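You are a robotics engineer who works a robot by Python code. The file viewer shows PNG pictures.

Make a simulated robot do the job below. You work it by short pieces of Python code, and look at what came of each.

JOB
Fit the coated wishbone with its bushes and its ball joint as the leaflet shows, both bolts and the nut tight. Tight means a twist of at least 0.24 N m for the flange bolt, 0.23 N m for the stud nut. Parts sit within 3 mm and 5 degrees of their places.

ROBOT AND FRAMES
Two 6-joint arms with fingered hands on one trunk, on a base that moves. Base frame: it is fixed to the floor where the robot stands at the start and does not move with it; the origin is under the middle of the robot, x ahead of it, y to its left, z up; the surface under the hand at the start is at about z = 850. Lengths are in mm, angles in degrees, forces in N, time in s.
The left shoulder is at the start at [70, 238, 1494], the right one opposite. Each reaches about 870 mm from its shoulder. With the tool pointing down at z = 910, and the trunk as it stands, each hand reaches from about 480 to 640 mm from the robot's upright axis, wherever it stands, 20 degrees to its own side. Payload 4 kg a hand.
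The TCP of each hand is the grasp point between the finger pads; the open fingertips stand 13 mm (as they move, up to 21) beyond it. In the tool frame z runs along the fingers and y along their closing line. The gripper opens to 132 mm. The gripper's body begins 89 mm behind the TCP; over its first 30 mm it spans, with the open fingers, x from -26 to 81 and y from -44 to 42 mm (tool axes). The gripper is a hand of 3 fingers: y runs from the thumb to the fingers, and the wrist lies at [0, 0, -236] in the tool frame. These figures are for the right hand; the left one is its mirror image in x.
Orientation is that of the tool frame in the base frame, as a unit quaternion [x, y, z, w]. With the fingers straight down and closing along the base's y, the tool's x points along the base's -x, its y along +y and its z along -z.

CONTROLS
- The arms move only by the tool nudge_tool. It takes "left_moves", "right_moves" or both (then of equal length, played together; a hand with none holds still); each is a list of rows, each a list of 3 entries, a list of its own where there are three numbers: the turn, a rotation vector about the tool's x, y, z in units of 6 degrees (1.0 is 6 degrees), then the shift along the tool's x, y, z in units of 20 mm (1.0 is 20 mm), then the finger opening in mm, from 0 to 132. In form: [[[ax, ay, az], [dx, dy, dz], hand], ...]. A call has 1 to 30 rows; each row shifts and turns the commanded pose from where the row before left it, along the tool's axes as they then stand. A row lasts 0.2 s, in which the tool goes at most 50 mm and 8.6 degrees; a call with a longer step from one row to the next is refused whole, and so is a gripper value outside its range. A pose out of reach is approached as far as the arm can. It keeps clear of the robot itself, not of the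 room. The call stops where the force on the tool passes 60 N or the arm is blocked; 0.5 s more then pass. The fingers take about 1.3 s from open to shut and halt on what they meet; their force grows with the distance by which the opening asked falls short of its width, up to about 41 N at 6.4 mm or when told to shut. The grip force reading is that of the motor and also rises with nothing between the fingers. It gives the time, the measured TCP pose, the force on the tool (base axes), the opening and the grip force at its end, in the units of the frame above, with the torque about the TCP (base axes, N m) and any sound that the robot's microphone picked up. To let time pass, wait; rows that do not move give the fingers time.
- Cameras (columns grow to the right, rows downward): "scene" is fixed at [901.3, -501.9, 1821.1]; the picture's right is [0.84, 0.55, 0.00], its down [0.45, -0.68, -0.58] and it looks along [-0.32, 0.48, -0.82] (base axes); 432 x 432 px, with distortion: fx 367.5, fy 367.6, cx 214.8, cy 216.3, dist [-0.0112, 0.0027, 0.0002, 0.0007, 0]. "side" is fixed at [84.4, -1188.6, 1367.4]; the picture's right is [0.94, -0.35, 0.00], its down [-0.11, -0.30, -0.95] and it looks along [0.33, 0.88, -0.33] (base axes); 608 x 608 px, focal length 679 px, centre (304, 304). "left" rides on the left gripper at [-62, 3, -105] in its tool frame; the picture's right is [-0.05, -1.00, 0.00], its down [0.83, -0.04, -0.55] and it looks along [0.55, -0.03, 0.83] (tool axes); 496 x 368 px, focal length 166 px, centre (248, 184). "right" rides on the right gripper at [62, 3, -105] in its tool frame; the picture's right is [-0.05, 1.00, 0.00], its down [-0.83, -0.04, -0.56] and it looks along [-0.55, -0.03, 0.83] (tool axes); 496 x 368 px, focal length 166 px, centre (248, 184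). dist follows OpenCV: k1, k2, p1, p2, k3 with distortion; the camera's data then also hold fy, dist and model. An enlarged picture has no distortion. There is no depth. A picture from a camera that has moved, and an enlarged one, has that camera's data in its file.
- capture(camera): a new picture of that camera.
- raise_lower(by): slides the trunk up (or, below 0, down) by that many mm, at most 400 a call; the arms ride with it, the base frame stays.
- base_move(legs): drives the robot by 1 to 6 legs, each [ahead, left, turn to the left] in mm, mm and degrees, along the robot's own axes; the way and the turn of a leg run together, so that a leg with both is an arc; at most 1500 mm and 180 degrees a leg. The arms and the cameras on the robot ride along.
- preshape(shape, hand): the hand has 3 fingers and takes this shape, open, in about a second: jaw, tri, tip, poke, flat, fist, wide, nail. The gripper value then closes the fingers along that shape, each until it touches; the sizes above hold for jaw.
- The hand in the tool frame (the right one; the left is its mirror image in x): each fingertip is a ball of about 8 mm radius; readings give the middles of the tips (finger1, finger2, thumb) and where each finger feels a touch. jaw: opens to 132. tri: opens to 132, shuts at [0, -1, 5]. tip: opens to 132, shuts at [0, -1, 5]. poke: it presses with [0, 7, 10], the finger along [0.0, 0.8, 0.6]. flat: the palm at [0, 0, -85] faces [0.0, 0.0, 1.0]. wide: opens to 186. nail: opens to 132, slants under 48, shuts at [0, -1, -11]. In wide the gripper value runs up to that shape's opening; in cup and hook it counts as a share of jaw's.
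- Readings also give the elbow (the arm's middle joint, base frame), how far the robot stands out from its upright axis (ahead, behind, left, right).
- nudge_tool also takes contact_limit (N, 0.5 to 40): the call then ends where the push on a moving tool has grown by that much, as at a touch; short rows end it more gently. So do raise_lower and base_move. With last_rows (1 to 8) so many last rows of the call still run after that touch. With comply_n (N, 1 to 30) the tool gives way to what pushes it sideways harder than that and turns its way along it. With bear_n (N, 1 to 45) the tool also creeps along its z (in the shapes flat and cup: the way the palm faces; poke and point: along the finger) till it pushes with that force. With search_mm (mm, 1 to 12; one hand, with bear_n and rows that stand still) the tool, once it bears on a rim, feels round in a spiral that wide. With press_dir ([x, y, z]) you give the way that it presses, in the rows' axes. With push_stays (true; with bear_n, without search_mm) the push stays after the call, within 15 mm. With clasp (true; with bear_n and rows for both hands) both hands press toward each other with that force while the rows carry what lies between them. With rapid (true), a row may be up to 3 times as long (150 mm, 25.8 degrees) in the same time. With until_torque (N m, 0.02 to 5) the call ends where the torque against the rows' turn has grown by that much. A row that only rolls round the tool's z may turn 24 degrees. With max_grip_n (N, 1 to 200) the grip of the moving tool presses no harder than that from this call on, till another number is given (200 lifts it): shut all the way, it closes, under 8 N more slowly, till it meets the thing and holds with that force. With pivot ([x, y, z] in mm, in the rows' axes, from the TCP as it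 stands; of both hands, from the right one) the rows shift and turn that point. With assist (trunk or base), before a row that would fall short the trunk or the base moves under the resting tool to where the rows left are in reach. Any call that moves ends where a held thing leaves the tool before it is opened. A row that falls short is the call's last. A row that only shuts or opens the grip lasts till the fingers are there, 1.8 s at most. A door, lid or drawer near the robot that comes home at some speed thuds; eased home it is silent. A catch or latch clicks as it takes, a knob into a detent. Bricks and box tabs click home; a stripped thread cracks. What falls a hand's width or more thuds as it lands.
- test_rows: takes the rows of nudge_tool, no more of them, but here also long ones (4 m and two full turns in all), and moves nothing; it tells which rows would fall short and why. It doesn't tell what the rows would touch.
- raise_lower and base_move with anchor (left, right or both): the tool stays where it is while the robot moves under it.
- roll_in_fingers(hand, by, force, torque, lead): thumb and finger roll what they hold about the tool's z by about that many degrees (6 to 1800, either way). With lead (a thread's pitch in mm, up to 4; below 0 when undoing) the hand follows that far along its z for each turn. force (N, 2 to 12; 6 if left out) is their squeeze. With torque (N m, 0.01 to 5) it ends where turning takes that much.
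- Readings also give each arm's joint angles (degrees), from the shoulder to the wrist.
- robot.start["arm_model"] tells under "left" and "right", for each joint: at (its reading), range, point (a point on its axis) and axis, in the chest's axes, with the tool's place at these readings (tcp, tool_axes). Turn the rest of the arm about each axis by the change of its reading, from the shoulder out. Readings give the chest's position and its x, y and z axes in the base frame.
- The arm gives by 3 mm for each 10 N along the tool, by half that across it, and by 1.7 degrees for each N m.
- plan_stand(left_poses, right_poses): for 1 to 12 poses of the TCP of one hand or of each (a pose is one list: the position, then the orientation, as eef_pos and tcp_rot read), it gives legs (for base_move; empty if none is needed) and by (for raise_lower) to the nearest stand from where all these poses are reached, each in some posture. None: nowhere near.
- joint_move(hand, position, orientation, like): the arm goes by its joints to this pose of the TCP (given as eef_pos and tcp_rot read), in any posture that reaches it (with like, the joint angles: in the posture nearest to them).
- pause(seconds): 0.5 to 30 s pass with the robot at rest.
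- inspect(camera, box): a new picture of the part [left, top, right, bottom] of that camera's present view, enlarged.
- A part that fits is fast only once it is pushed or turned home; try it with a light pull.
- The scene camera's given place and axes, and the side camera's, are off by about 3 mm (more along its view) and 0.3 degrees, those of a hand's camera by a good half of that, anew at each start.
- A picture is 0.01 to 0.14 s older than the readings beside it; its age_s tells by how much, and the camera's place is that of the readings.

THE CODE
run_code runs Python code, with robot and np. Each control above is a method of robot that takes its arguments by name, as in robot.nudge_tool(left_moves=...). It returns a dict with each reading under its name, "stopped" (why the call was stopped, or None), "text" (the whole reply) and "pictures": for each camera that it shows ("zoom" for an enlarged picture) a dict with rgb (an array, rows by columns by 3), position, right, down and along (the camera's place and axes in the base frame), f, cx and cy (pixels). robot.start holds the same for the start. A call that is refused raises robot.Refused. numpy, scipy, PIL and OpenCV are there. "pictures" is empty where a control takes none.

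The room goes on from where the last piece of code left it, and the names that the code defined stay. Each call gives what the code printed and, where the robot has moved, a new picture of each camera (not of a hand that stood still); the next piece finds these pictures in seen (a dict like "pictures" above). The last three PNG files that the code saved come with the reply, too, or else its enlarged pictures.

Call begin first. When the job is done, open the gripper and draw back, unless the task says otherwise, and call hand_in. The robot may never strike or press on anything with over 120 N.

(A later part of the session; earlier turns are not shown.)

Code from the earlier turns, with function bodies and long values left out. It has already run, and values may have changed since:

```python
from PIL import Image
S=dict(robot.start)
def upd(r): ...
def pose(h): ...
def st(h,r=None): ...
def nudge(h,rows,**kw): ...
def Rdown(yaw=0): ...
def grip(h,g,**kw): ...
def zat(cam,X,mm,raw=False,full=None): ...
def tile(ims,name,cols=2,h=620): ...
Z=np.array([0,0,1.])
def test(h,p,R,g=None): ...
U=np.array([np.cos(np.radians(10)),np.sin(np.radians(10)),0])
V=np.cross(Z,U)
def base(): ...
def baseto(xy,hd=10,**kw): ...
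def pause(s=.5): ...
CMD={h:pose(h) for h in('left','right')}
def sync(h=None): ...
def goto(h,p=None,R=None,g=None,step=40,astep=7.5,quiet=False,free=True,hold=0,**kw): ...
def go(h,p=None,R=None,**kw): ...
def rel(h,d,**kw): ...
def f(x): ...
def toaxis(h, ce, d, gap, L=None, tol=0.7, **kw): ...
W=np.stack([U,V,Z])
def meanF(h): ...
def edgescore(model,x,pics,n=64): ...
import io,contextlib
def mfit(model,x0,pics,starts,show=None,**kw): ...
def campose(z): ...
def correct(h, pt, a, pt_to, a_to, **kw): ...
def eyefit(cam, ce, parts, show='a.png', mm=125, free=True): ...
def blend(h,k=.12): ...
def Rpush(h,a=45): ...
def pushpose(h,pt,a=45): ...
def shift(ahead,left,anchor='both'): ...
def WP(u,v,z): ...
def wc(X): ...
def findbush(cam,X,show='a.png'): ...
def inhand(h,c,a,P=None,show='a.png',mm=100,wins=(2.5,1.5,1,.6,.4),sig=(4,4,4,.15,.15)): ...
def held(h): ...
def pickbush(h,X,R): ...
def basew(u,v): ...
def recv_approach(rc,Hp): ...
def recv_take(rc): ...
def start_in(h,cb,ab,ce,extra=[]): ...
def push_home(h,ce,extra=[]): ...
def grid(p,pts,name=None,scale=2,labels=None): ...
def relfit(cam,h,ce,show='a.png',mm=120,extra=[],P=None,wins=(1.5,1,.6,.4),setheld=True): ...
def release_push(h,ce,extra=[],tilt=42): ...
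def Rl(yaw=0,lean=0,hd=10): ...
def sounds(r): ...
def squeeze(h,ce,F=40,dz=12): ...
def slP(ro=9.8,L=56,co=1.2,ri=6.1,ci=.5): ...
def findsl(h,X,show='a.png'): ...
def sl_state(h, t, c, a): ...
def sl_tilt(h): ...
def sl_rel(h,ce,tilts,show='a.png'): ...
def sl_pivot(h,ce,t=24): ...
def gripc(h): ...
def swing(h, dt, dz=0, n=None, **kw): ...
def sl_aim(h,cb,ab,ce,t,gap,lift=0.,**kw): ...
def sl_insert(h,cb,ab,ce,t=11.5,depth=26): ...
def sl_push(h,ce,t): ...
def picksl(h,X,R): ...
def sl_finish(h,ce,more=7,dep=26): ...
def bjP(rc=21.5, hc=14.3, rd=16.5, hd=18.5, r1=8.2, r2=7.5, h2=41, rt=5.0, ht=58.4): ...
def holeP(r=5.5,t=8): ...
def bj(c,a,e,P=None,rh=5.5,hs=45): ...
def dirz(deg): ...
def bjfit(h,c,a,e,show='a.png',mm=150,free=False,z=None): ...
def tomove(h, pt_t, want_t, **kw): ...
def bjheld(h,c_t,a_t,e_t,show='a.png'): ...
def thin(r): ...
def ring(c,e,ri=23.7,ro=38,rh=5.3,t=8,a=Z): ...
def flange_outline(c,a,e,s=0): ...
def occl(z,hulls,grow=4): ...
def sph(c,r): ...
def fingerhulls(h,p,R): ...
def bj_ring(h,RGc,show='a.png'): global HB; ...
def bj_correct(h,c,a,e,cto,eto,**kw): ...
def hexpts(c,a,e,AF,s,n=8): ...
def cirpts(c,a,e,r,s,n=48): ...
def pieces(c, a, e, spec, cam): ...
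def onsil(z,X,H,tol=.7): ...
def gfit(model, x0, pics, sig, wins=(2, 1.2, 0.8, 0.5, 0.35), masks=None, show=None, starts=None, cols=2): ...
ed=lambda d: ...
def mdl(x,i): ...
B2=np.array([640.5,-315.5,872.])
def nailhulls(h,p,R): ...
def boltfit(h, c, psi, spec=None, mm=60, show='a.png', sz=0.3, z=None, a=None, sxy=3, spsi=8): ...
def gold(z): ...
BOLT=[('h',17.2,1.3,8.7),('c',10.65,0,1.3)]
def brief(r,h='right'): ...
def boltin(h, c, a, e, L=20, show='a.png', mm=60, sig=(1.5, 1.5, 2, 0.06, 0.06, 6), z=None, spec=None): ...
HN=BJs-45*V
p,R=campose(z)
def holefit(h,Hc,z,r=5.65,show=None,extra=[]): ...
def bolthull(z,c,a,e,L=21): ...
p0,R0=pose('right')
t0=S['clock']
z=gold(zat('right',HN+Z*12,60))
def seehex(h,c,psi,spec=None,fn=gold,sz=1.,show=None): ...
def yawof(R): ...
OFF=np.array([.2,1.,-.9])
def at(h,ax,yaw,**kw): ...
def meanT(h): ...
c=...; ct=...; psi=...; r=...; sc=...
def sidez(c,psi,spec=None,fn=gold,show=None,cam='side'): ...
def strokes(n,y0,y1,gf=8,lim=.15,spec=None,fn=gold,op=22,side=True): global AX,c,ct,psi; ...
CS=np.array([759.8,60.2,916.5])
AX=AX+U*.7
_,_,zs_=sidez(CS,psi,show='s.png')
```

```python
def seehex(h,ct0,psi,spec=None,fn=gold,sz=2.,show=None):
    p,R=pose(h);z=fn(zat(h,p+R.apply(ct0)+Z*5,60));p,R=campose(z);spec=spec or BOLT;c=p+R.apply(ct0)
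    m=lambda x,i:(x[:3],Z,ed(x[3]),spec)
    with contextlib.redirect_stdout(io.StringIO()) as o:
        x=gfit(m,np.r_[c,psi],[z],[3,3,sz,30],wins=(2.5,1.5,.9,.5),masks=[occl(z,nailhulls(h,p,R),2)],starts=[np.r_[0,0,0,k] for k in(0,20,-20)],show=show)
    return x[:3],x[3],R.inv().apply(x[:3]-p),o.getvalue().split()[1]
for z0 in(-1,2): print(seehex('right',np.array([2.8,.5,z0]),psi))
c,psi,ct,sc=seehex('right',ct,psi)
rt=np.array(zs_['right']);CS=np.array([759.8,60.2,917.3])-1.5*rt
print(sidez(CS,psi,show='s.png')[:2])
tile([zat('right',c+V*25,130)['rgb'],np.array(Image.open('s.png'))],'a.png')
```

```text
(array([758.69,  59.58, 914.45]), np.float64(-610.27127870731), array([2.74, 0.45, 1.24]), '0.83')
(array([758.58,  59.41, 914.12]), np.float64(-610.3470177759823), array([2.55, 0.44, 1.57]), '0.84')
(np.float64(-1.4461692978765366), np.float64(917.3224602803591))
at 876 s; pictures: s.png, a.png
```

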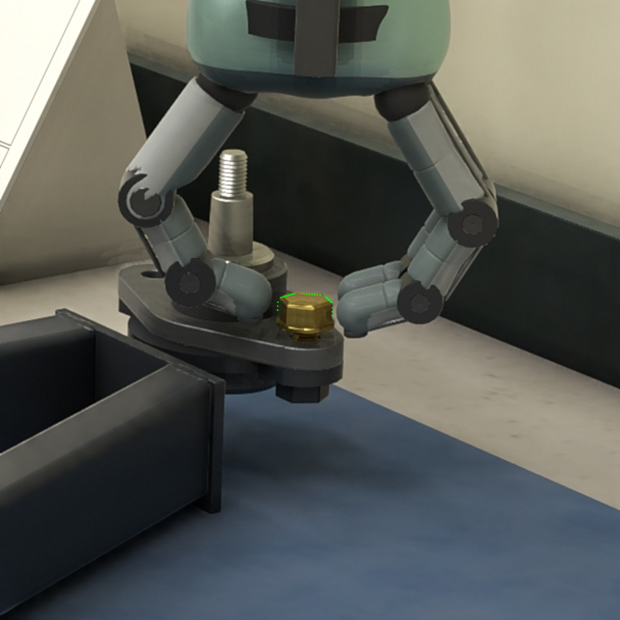

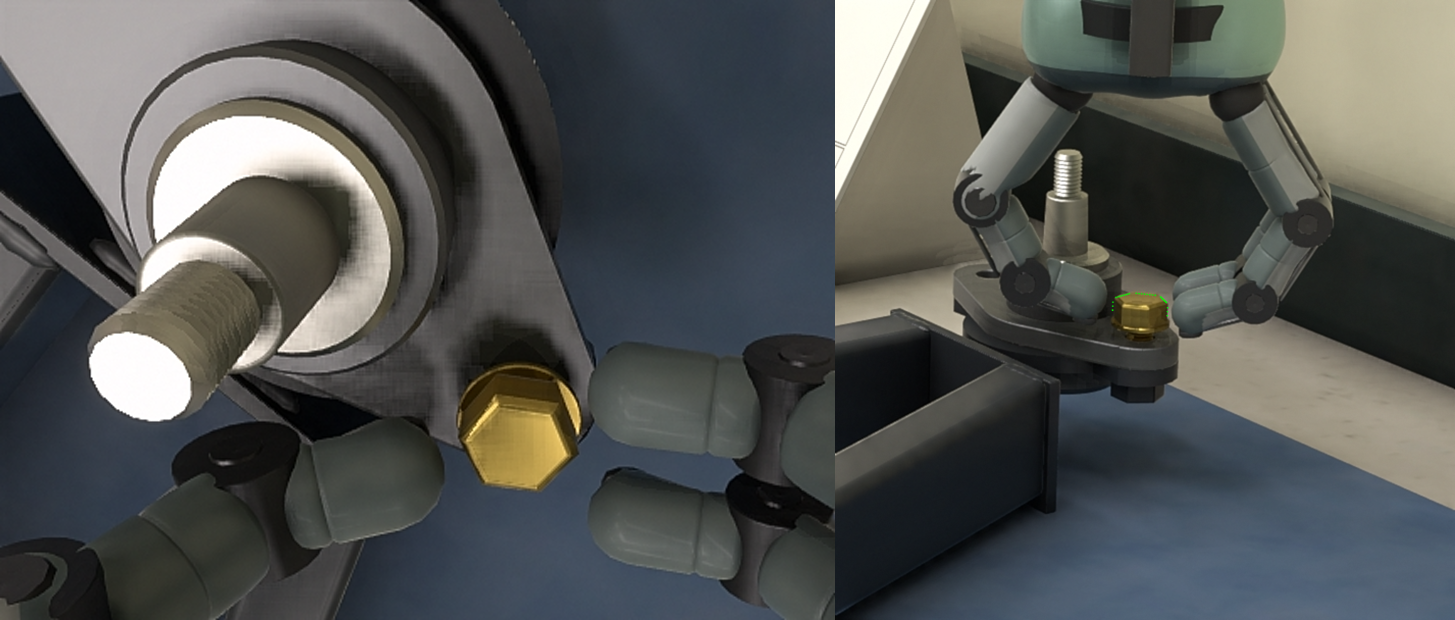

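```python
def strokes(n,y0,y1,gf=7,lim=.15,spec=None,fn=gold,op=22,side=True,gain=.6):
    global AX,c,psi,ct
    h='right'
    for k in range(n):
        at(h,AX,y0,g=op,astep=8.4,hold=1)
        c,psi,ct,sc=seehex(h,OFF,psi,spec=spec,fn=fn);ct0=ct
        d=CMD[h][1].apply(ct-OFF)
        if float(sc)>.55 and np.linalg.norm(d)<5:
            AX=AX+gain*d
            if np.linalg.norm(d)>.7: at(h,AX,y0,g=op,hold=1)
        grip(h,0,max_grip_n=gf);Fa=W@np.array(S['right_ft_force']);gp=S['right_finger_gap']
        r=at(h,AX-Z*1.5*abs(y1-y0)/360,y1,astep=6,until_torque=lim);stp=r['stopped'];hd=r.get('heard');Fb=meanF(h);T=S['right_ft_torque'];yy=yawof(pose(h)[1]);tc=S.get('right_touch')
        grip(h,op)
        ps0=psi;c,psi,ct,sc=seehex(h,OFF,psi+(yy-y0),spec=spec,fn=fn,show='t.png')
        AX=AX+Z*1.5*(psi-ps0)/360
        lat=0
        if side: lat,CS[2],_=sidez(CS,psi,spec,fn)
        print(f"{S['clock']:.0f} d{psi-ps0:.0f} psi {psi:.0f} ct {ct0.round(1)} {ct.round(1)} sc {sc} side {lat:.1f} {CS[2]:.2f} F {Fa.round(1)} {Fb.round(1)} Tz {T[2]} gap {gp}",stp or '',hd or '')
        if stp or np.abs(Fb).max()>8: print(yy,tc);break
CS=CS-1.45*rt
AX=AX+CMD['right'][1].apply(ct-OFF)*.8
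strokes(10,-68,-118)
_,_,zs_=sidez(CS,psi,show='s.png')
tile([np.array(Image.open('t.png')),np.array(Image.open('s.png'))],'a.png')
```

```text
884 d-36 psi -646 ct [ 1.  -1.3  0. ] [-0.6  0.7 -1.2] sc 0.89 side 0.1 917.36 F [ 1.8 -0.4 -0.4] [ 1.1  2.1 -0.1] Tz 0.02 gap 9.8  
892 d-47 psi -694 ct [-0.7 -0.7 -0.8] [-0.7  0.9 -0.4] sc 0.91 side 0.4 917.15 F [ 0.9 -0.3  1.2] [ 0.6 -1.3  0. ] Tz 0.01 gap 8.7  
899 d-50 psi -744 ct [-0.2  0.2 -0.8] [ 1.   1.6 -1.2] sc 0.9 side 0.0 916.95 F [ 1.8  1.4 -0.6] [ 1.9 -0.9  0.3] Tz 0.0 gap 8.9  
906 d-48 psi -791 ct [ 0.4  1.  -0. ] [-0.6  0.5 -1.1] sc 0.83 side -0.0 916.59 F [ 0.9  0.6 -0.4] [ 0.1  0.3 -0.1] Tz 0.02 gap 12.3  
914 d-47 psi -838 ct [-0.9  1.1 -0.3] [ 0.   1.  -1.3] sc 0.82 side -0.1 916.65 F [-0.2 -0.9 -0.6] [ 0.1 -1.4  0.1] Tz 0.0 gap 10.2  
920 d-46 psi -883 ct [ 0.8  0.8 -1.4] [ 0.6  0.5 -0.5] sc 0.89 side 0.3 916.39 F [ 1.3  1.3 -0.3] [ 2.5  2.8 -0. ] Tz 0.03 gap 10.3  
928 d-48 psi -932 ct [-0.4  1.2 -1. ] [-0.4  1.3 -0.8] sc 0.9 side 0.4 916.20 F [-1.7 -0.  -0.4] [-1.1  1.4 -1.8] Tz 0.02 gap 11.0  
937 d-48 psi -980 ct [-0.7  1.1 -1. ] [-0.9  0.5 -1.1] sc 0.87 side -0.1 915.95 F [-2.1 -0.1  0.2] [-3.2 -0.8 -0.1] Tz 0.03 gap 9.9  
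944 d-47 psi -1026 ct [-0.4 -0.5 -0.4] [ 0.6  0.6 -0.7] sc 0.85 side -0.1 915.71 F [ 1.  -0.2  1.1] [ 0.2 -1.9 -0. ] Tz 0.01 gap 11.1  
951 d-41 psi -1067 ct [ 0.5  1.4 -1.1] [-0.2  0.3 -0.6] sc 0.87 side 0.2 915.61 F [ 1.3  0.2 -0.7] [-0.9  1.6  0.1] Tz 0.03 gap 13.3
at 951 s; pictures: scene, right, side, t.png, s.png, a.png
```

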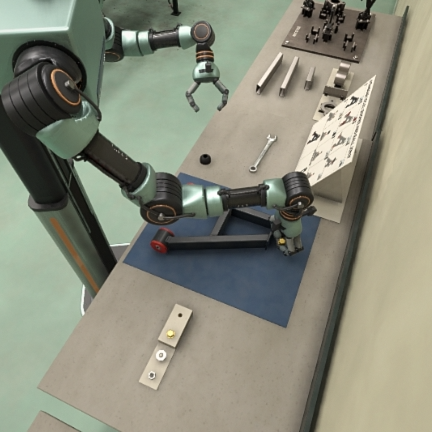

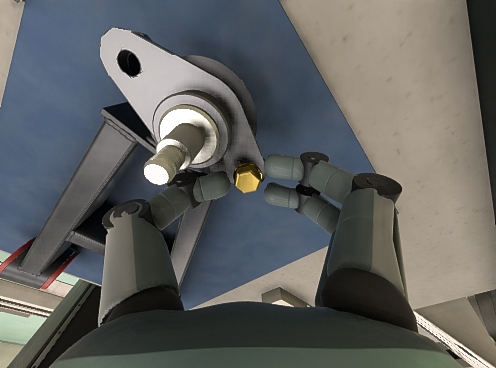

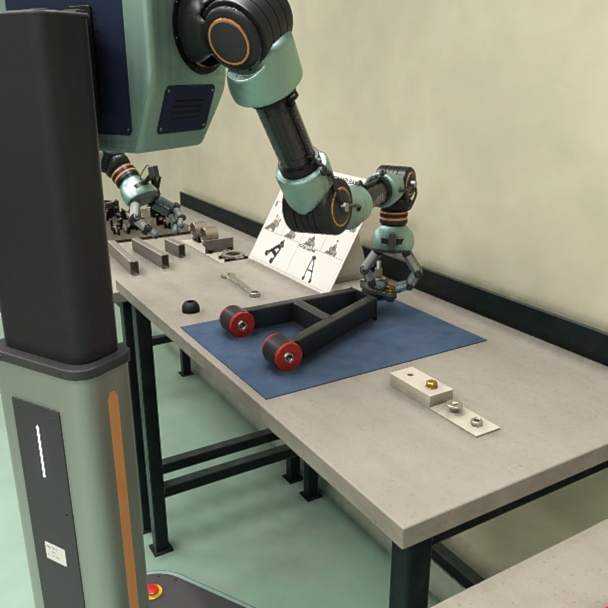

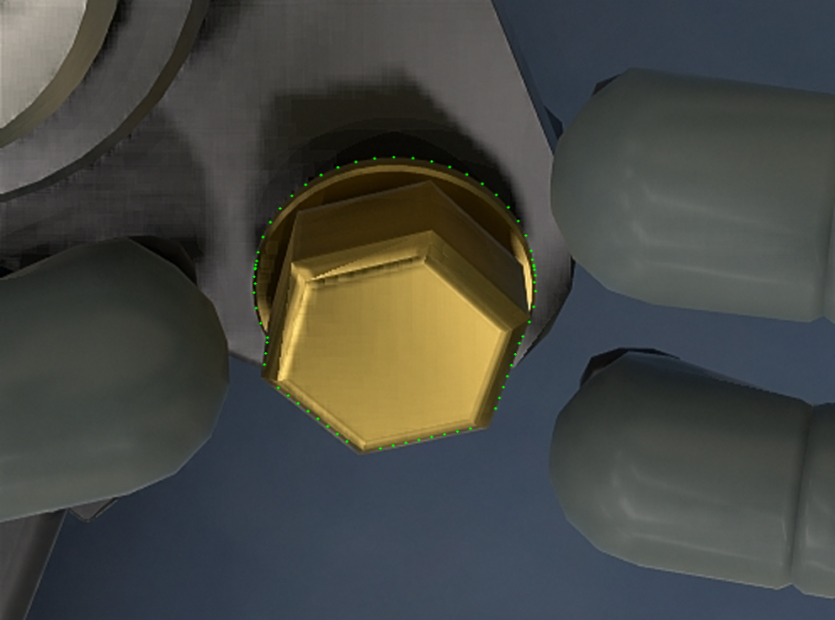

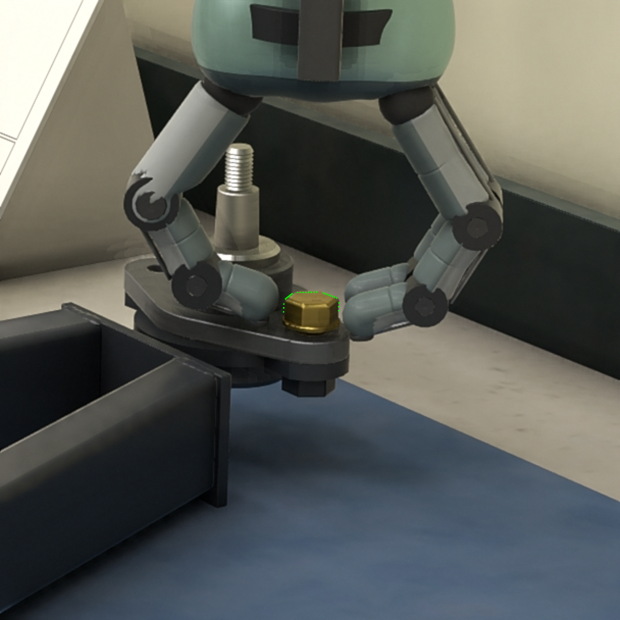

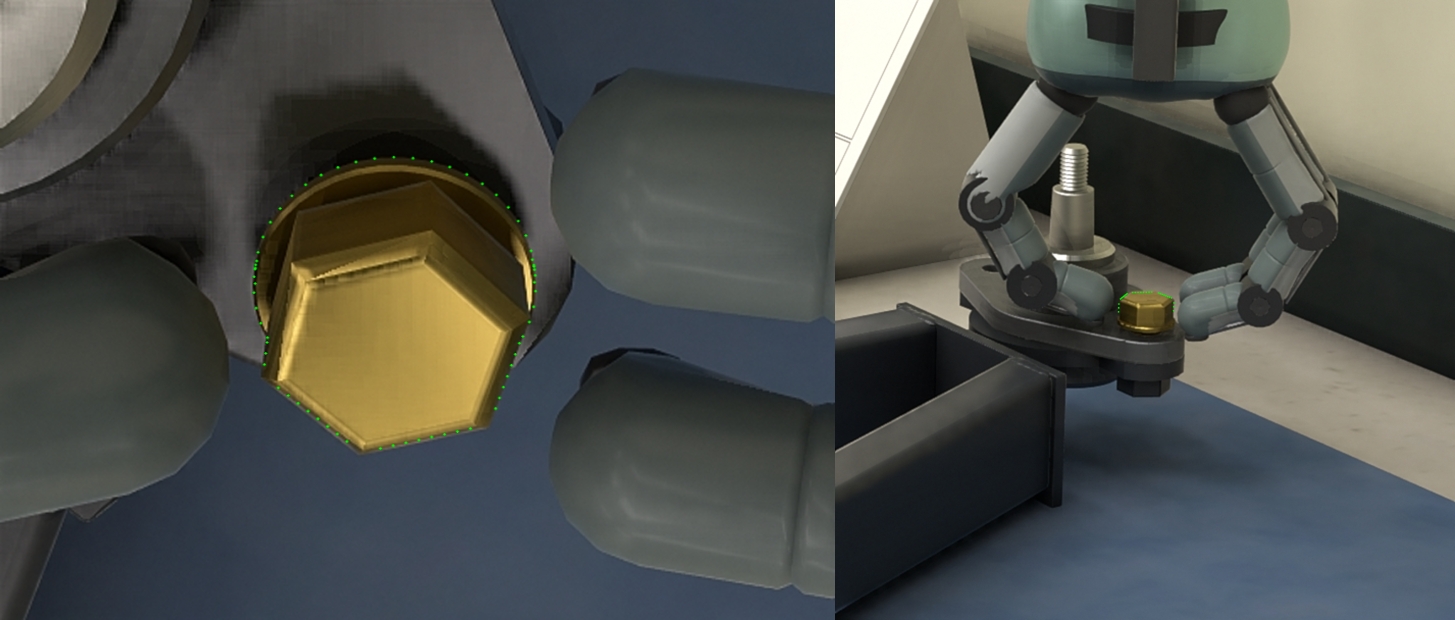

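```python
strokes(11,-68,-118,lim=.12)
_,_,zs_=sidez(CS,psi,show='s.png')
tile([np.array(Image.open('t.png')),zs_['rgb'][200:400,200:400]],'a.png')
import os
for f in('t.png','s.png'): os.remove(f)
```

```text
958 d-49 psi -1116 ct [ 0.6  0.5 -1. ] [-0.6  1.9 -0.7] sc 0.89 side 0.4 915.42 F [ 2.3 -0.2  0. ] [ 1.3 -3.2  0.5] Tz 0.01 gap 11.7  
965 d-48 psi -1164 ct [-0.4  1.5 -1.3] [-0.6  0.7  0. ] sc 0.89 side -0.1 915.22 F [ 1.3 -0.  -0.3] [-0.1 -1.5 -0.1] Tz 0.01 gap 11.8  
973 d-49 psi -1212 ct [ 0.8  0.5 -0.1] [0.4 0.3 0.7] sc 0.85 side -0.0 914.83 F [1.7 0.7 0.9] [ 1.2 -2.7  2.8] Tz 0.01 gap 10.3  
980 d-46 psi -1257 ct [-0.7  1.1 -0.2] [-0.7  0.9 -0.4] sc 0.86 side -0.1 914.90 F [1.4 1.  1.6] [ 0.8 -1.2  1.9] Tz 0.04 gap 10.6  
987 d-43 psi -1300 ct [ 0.5  0.4 -0.4] [-0.8  1.3 -0.9] sc 0.9 side 0.4 914.63 F [ 1.5 -0.6 -1.4] [ 0.3 -1.5  2.7] Tz 0.02 gap 13.0  
994 d-47 psi -1347 ct [-0.3  0.2 -0.7] [-0.5  1.2 -0.7] sc 0.91 side 0.3 914.46 F [ 0.8 -0.5  0.5] [ 0.6 -1.7  0. ] Tz -0.01 gap 11.4  
1001 d-49 psi -1396 ct [-1.   0.6 -0. ] [-0.1  0.1 -0.7] sc 0.87 side -0.1 914.13 F [1.5 0.2 0.4] [-2.1 -2.4  0.2] Tz 0.02 gap 8.9  
1009 d-46 psi -1441 ct [ 0.4  1.2 -0.8] [0.4 0.9 0.1] sc 0.84 side -0.0 913.97 F [ 0.7 -0.9  0.3] [-0.3 -1.2 -0.1] Tz -0.01 gap 9.8  
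1016 d-40 psi -1482 ct [-0.4  1.2 -0.8] [-0.4  1.6 -0.6] sc 0.91 side 0.3 913.89 F [ 1.3  0.7 -0.1] [ 2.8 -0.2 -0.3] Tz 0.04 gap 12.8  
1023 d-49 psi -1530 ct [-0.6  0.5 -0.1] [ 0.1  0.1 -0.6] sc 0.92 side 0.1 913.69 F [1.  0.4 0. ] [-0.9  0.8 -0.2] Tz 0.02 gap 12.5  
1031 d-47 psi -1578 ct [ 0.2  0.4 -0.3] [ 0.3 -0.1 -0.8] sc 0.88 side -0.1 913.40 F [0.9 0.4 0.2] [-1.1  1.   0.2] Tz 0.05 gap 9.6
at 1031 s; pictures: scene, side, a.png
```

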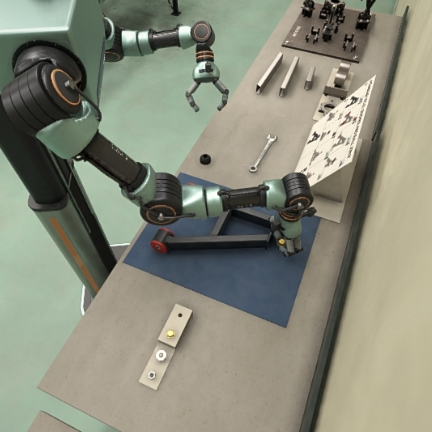

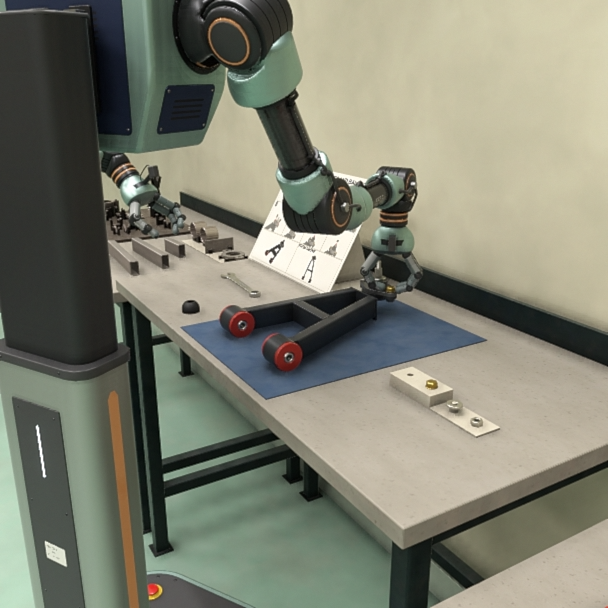

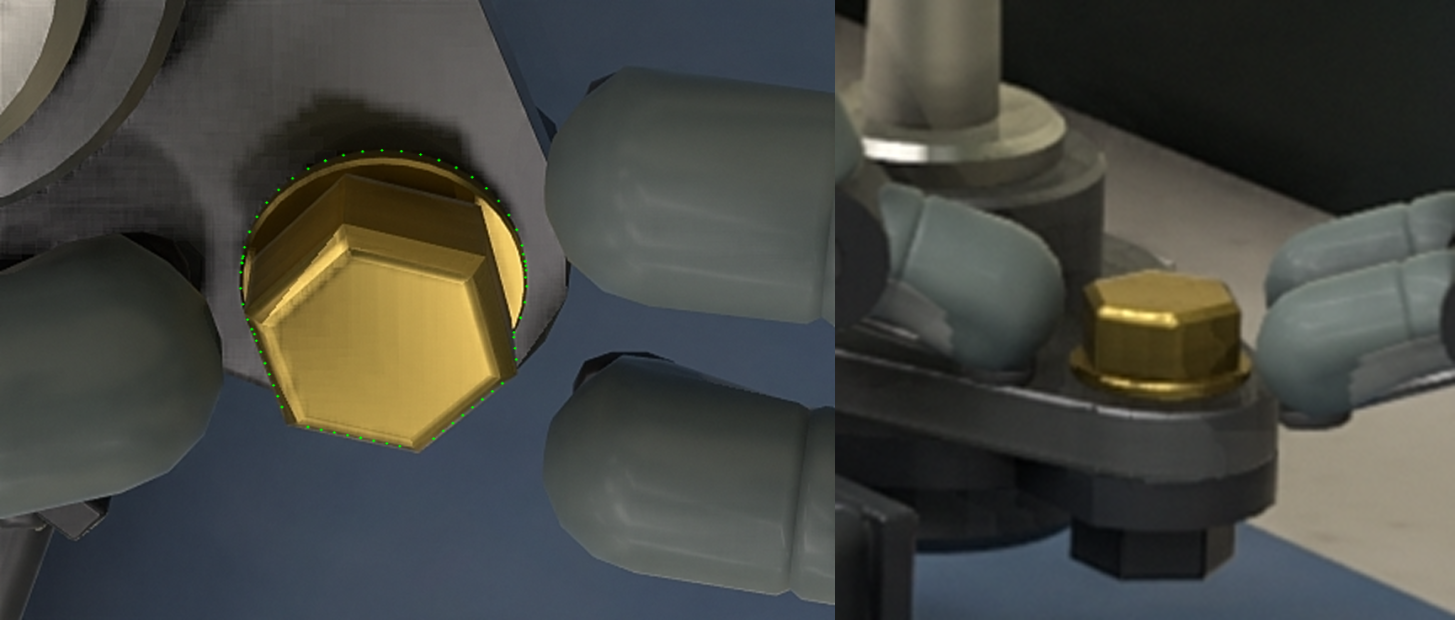

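```python
BN=dict(c=c.copy(),psi=psi,CS=CS.copy())
at('right',AX,-85,g=24,astep=8.4)
rel('right',Z*70,quiet=True,step=15,free=False)
Rb=Rdown(100.8-90-60)
print(test('right',B2+Z*100,Rb),test('right',B2,Rb))
go('right',B2+Z*100,Rb,step=30,quiet=True)
go('right',B2+Z*35,Rb,g=25,hold=2);print(S['right_joint angles'])
p,R=pose('right')
c,psi,ct,sc=seehex('right',R.inv().apply(B2+Z-p),100.,show='a.png');print(c,psi,ct,sc)
```

```text
(False, "right hand would fall short: row 8, 9, 10 (row 8: the arm can't take that pose from this posture; short by 16.0 mm and 2.0 degrees; no clear posture reaches the last pose from here; it does with the base -71.0 mm ahead and -71.0 to the left; it does with the tool turned by [-20.0, 23.0, 0.0] degrees about the base axes; with assist the robot looks for a place from which the rows are in reach)") (True, 'every row is in reach')
Traceback (most recent call last):
  File "code125", line 6, in <module>
    go('right',B2+Z*100,Rb,step=30,quiet=True)
    ~~^^^^^^^^^^^^^^^^^^^^^^^^^^^^^^^^^^^^^^^^
  File "code22", line 29, in go
    if not ok: raise Exception(t)
               ^^^^^^^^^^^^^^^^^^
Exception: right hand would fall short: row 8, 9, 10 (row 8: the arm can't take that pose from this posture; short by 16.0 mm and 2.0 degrees; no clear posture reaches the last pose from here; it does with the base -71.0 mm ahead and -71.0 to the left; it does with the tool turned by [-20.0, 23.0, 0.0] degrees about the base axes; with assist the robot looks for a place from which the rows are in reach)
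at 1033 s; pictures: scene, right, side
```

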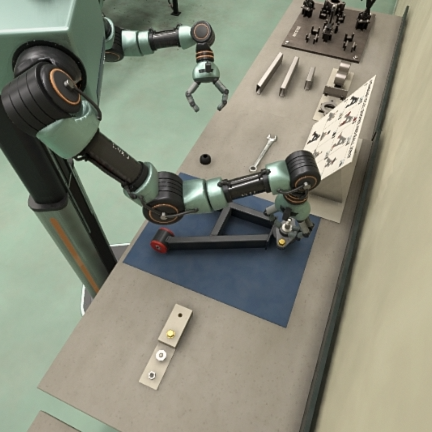

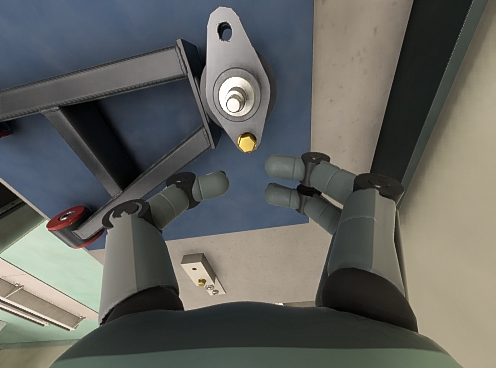

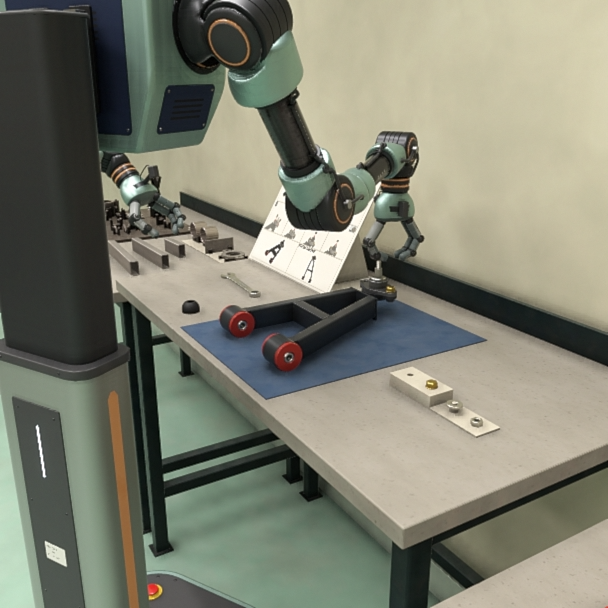

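```python
Wp=WP(300,-130,0)*[1,1,0]+[0,0,965]
go('right',Wp,Rb,step=30,quiet=True)
print(test('right',B2+Z*45,Rb))
go('right',B2+Z*42,Rb,g=25,step=30,hold=2);print(S['right_joint angles'])
p,R=pose('right')
c,psi,ct,sc=seehex('right',R.inv().apply(B2+Z-p),100.,show='a.png');print(c,psi,ct,sc)
```

```text
(False, "right hand would fall short: row 6, 7 (row 6: the arm can't take that pose from this posture; short by 12.0 mm and 0.0 degrees; the last pose is in reach with the trunk moved by 50.0 mm; with assist the robot looks for a place from which the rows are in reach)")
Traceback (most recent call last):
  File "code126", line 4, in <module>
    go('right',B2+Z*42,Rb,g=25,step=30,hold=2);print(S['right_joint angles'])
    ~~^^^^^^^^^^^^^^^^^^^^^^^^^^^^^^^^^^^^^^^^
  File "code22", line 29, in go
    if not ok: raise Exception(t)
               ^^^^^^^^^^^^^^^^^^
Exception: right hand would fall short: row 6, 7 (row 6: the arm can't take that pose from this posture; short by 9.0 mm and 0.0 degrees; the last pose is in reach with the trunk moved by 50.0 mm; with assist the robot looks for a place from which the rows are in reach)
at 1035 s; pictures: scene, right, side
```

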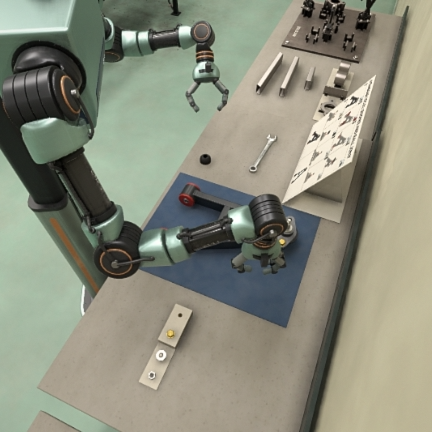

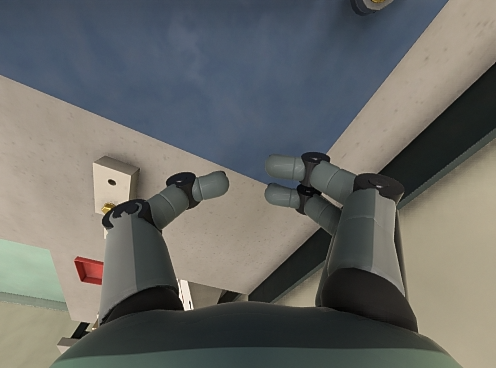

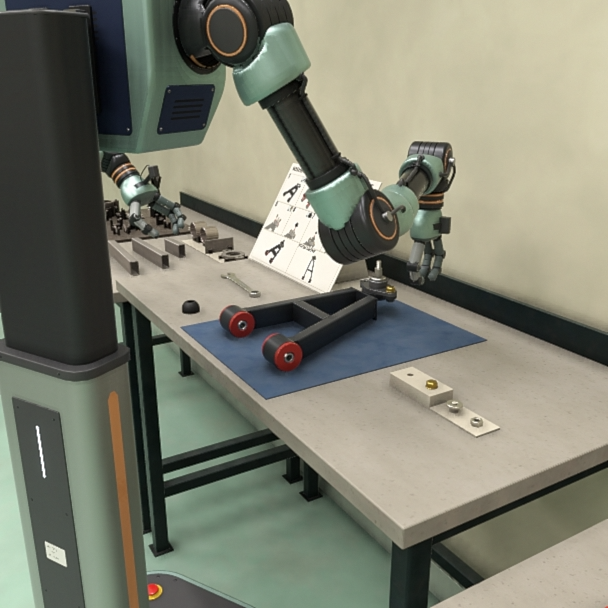

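```python
baseto(base()[0],12);pause();sync();st('right')
go('right',B2+Z*80,Rb,g=25,step=30,quiet=True)
go('right',B2+Z*30,Rb,g=25,step=20,hold=2);print(S['right_joint angles'])
p,R=pose('right')
c,psi,ct,sc=seehex('right',R.inv().apply(B2+Z-p),100.,show='a.png');print(c,psi,ct,sc)
```

```text
base [159.8, -86.4, 11.3] None [162.9, -86.9, 1424.8]
right t 1037.5 p [ 685.  -359.5  972.4] z [-0.   -0.01 -1.  ] y [ 0.98  0.18 -0.  ] F [-0.2, 0.3, -0.6] T [-0.02, 0.01, -0.01] gap 23.5 gf 0.0 stop None
right t 1040.1 p [ 639.8 -315.5  902.7] z [-0.  0. -1.] y [ 0.76  0.65 -0.  ] F [-0.3, 0.2, 1.7] T [-0.02, 0.0, 0.02] gap 24.1 gf 0.0 stop None
   err [-0.7  0.   0.7] 0.13
[1.4, 15.3, 0.0, 98.3, 15.5, -99.5, -27.4]
[ 640.59 -316.73  872.01] 100.85096775935712 [ 0.83  0.2  31.37] 0.94
at 1040 s; pictures: scene, right, left, side, a.png
```

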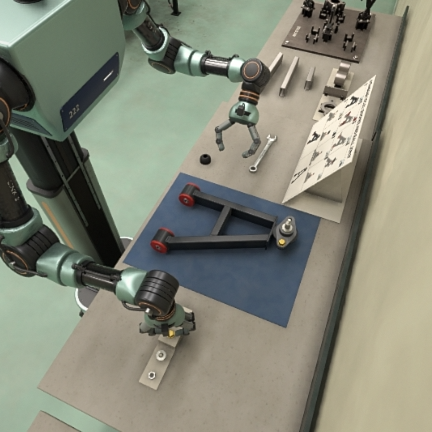

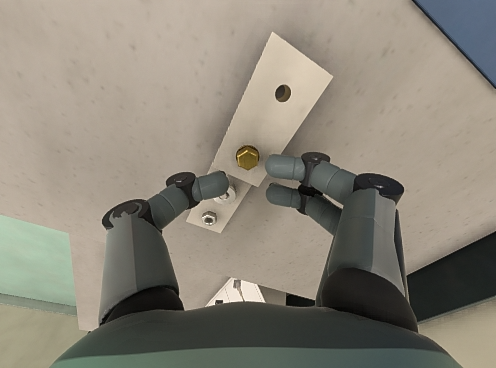

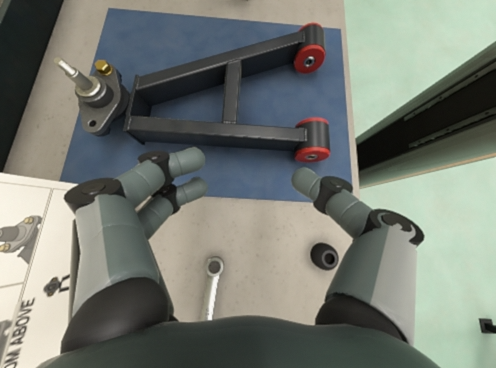

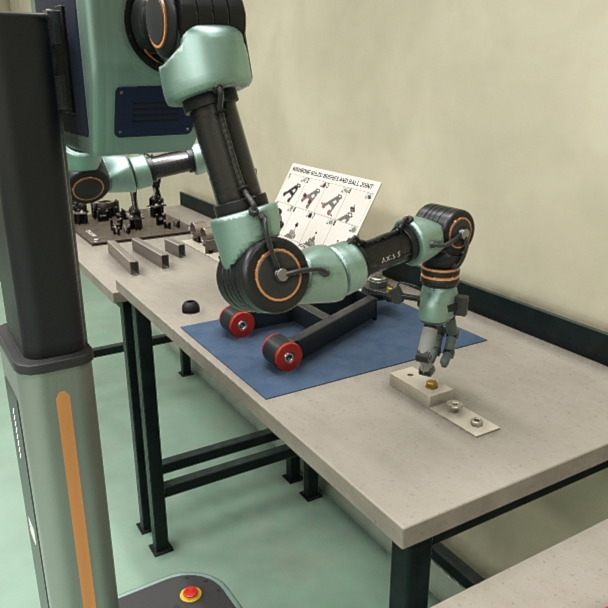

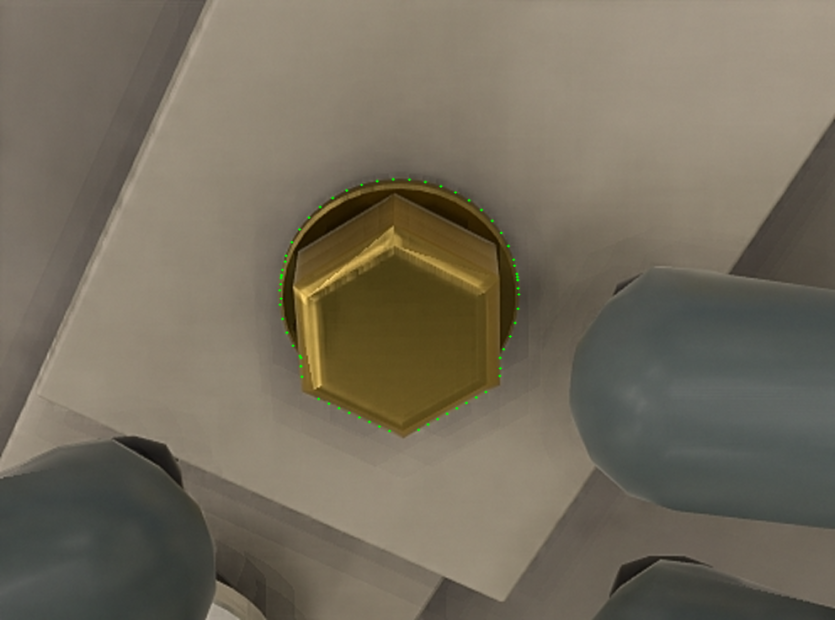

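```python
tomove('right',ct,[.2,1.,5],hold=2,step=10)
c,psi,ct,sc=seehex('right',np.array([.2,1,5.]),psi);print(c,psi,ct,sc)
tomove('right',ct,[.2,1.,-1.1],hold=2,step=2,contact_limit=3)
for k in range(3):
    c,psi,ct,sc=seehex('right',OFF,psi);print(c,psi,ct,sc)
    if np.abs(ct-[.2,1,-1.1]).max()<.6: break
    tomove('right',ct,ct+.7*(np.array([.2,1.,-1.1])-ct),hold=2)
F0=meanF('right');print(F0)
r=nudge('right',[[[0,0,0],[0,0,0],0.]]*4,max_grip_n=3.5);brief(r);print(meanF('right')-F0)
ch,ah,eh,z=boltin('right',ct,np.array([0,0,-1.]),np.array([0,1.,0]),L=0,sig=(1.5,1.5,1,.02,.02,6))
```

```text
[ 638.91 -317.1   873.01] 101.05527562567252 [0.12 1.38 4.09] 0.93
[ 640.34 -315.18  873.11] 101.17787790139657 [ 0.28  0.47 -1.06] 0.93
[-0.11  0.2   0.14]
right_mean force: [0.16, -0.22, 0.78] | right_finger_gap: 11.2 | right_grip_force: 3.8 | right_fingertips: [[11.9, 13.2, -10.0], [-12.2, 13.2, -11.6], [0.7, -15.8, -11.7]] | right_touch: [[6.9, 7.7, -3.6], [-6.9, 8.0, -3.0], [0.2, -9.1, -5.9]] | right joints allow a turn about the tool's z of: [200.0, -140.0]
[0.24 0.42 0.95]
score 0.94 [(0.02, 35)]
t 1045.0 in hand [-0.18  0.14 -0.96] [-0.  0. -1.] flat 88.3 gap 11.1 touch [[6.9, 6.7, -3.0], [-6.2, 8.1, -2.8], [0.7, -10.1, -6.4]]
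at 1045 s; pictures: scene, right, side, a.png
```

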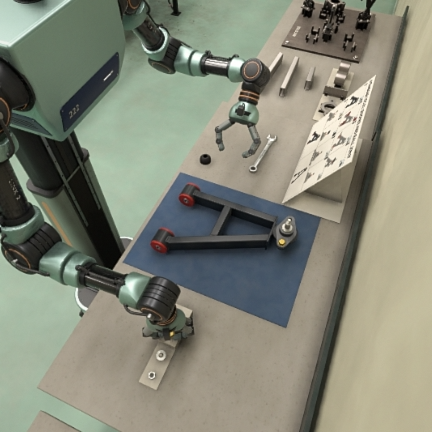

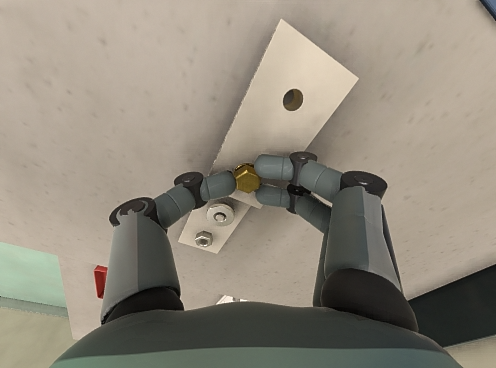

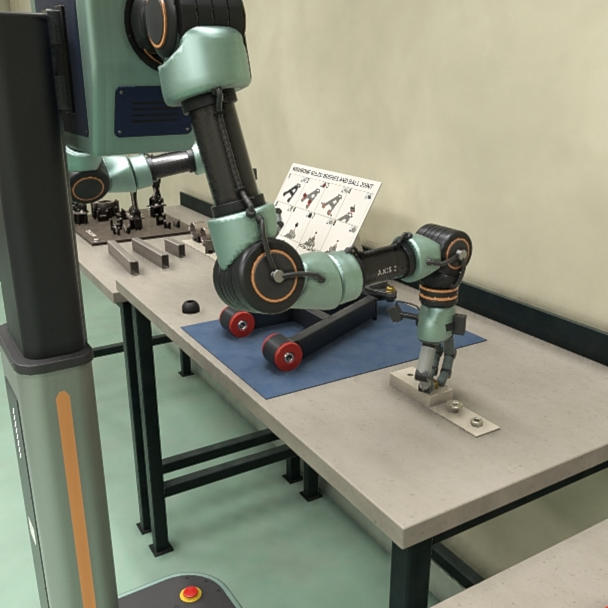

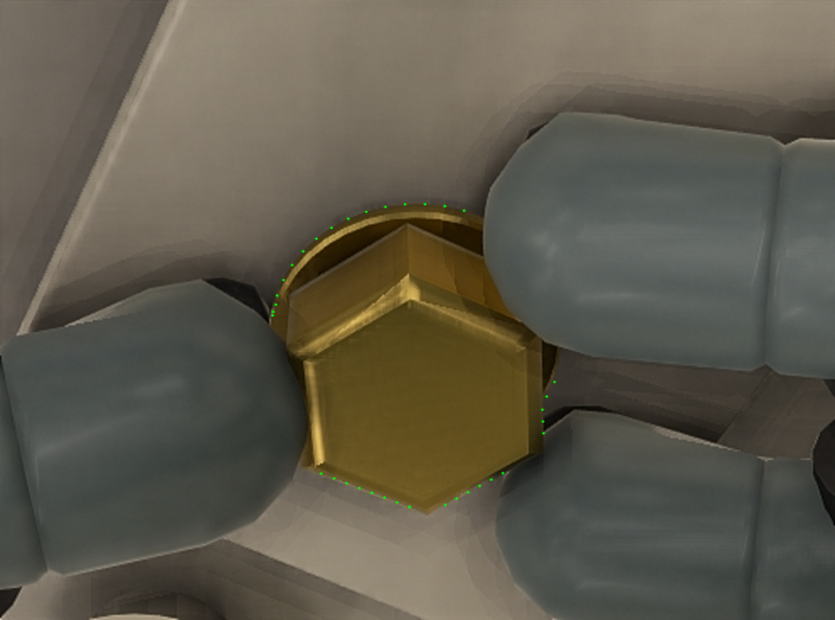

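```python
rel('right',Z*9,step=3,hold=3,free=False,quiet=True);print(meanF('right')-F0,S['right_finger_gap'])
nudge('right',[[[0,0,0],[0,0,0],0.]]*10,max_grip_n=6);print(S['right_finger_gap'],S['right_touch'])
for k in range(3):
    pause(2);print(S['right_finger_gap'],S['right_touch'])
    if S['right_finger_gap']<9: break
nudge('right',[[[0,0,0],[0,0,0],0.]]*3,max_grip_n=3)
for k in range(2):
    ch,ah,eh,z=boltin('right',ch,ah,eh,L=0,sig=(1.5,1.5,1,.02,.02,6));pause(3)
print(meanF('right')-F0)
```

```text
[ 0.24  0.58 -0.44] 10.6
10.6 [[7.0, 7.9, -3.3], [-6.2, 6.8, -3.5], [0.0, -9.3, -5.3]]
10.6 [[6.4, 7.9, -3.3], [-6.9, 6.8, -4.3], [-0.7, -10.7, -5.7]]
10.6 [[7.7, 8.5, -3.1], [-7.0, 7.3, -4.1], [0.1, -9.8, -5.6]]
10.6 [[7.3, 7.7, -3.3], [-6.2, 6.2, -3.9], [0.2, -9.4, -5.5]]
score 0.83 [(0.02, 28)]
t 1055.7 in hand [-0.24 -0.61 -0.98] [-0.  0. -1.] flat 88.0 gap 11.2 touch [[7.1, 6.6, -4.0], [-7.4, 6.6, -3.8], [0.1, -9.7, -8.1]]
score 0.79 [(0.03, 28)]
t 1058.7 in hand [-0.24 -0.55 -0.99] [-0.    0.01 -1.  ] flat 87.8 gap 11.2 touch [[7.1, 7.2, -4.0], [-7.1, 6.6, -3.3], [0.1, -9.2, -7.9]]
[ 0.69  0.2  -0.66]
at 1062 s; pictures: scene, right, side, a.png
```

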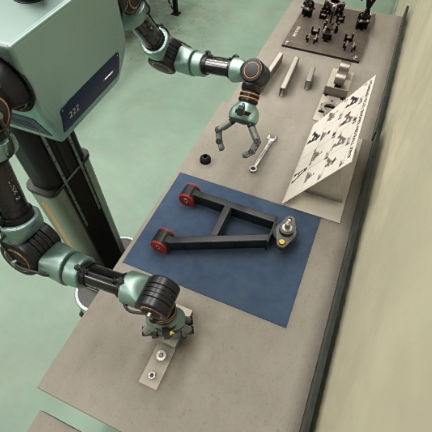

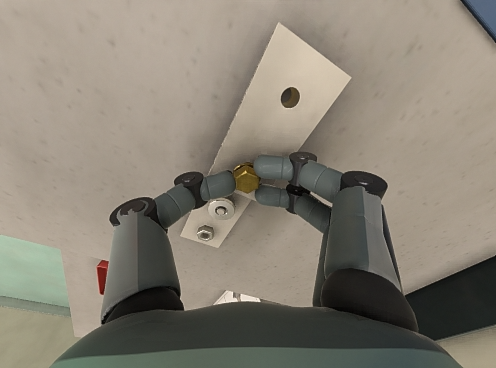

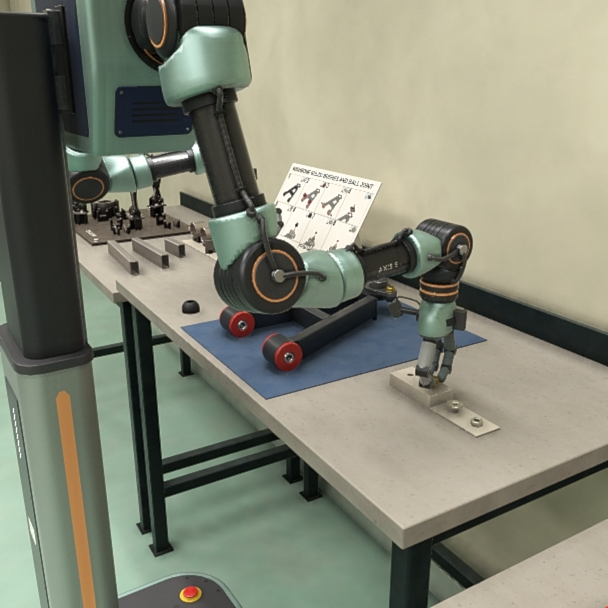

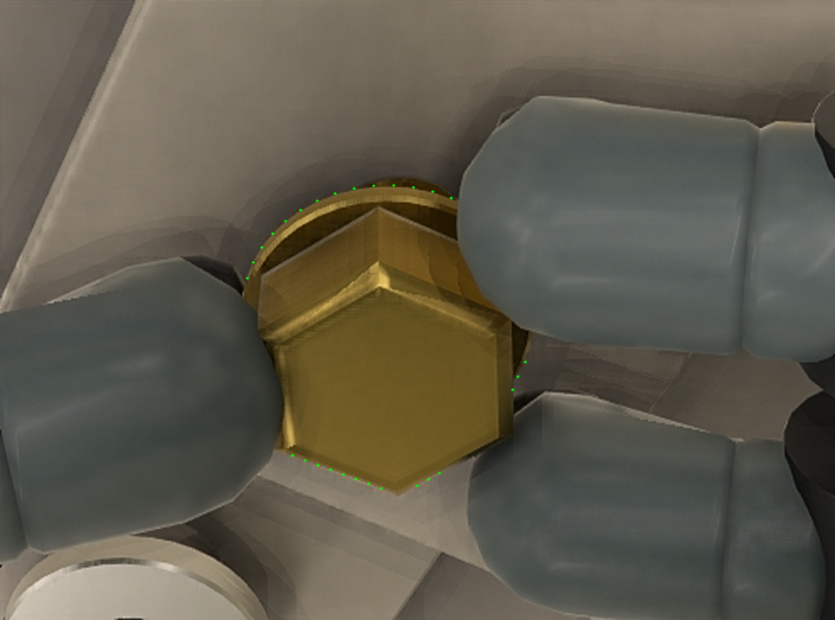

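```python
rel('right',Z*19,step=4,hold=3,free=False,quiet=True);print(meanF('right')-F0,S['right_finger_gap'])
for k in range(3):
    ch,ah,eh,z=boltin('right',ch,ah,eh,L=21,sig=(1.5,1.5,.4,.08,.08,6),show='t.png');pause(3)
tile([np.array(Image.open('t.png')),zat('side',pose('right')[0],60)['rgb']],'a.png');os.remove('t.png')
```

```text
[ 0.12 -0.04 -0.08] 11.1
score 0.72 [(0.05, 57)]
t 1064.4 in hand [-0.06 -0.44 -0.96] [-0.02  0.04 -1.  ] flat 88.9 gap 11.1 touch [[6.6, 7.9, -4.2], [-7.0, 6.4, -4.2], [0.0, -10.4, -6.9]]
score 0.72 [(0.04, 57)]
t 1067.4 in hand [-0.07 -0.42 -0.96] [-0.02  0.04 -1.  ] flat 89.1 gap 11.1 touch [[7.2, 6.8, -4.1], [-7.2, 8.0, -4.1], [0.5, -9.9, -7.3]]
score 0.74 [(0.06, 57)]
t 1070.4 in hand [-0.07 -0.43 -0.96] [-0.02  0.04 -1.  ] flat 89.1 gap 11.1 touch [[6.4, 7.5, -3.8], [-7.2, 7.2, -4.0], [0.1, -10.5, -6.9]]
at 1073 s; pictures: scene, right, side, a.png
```

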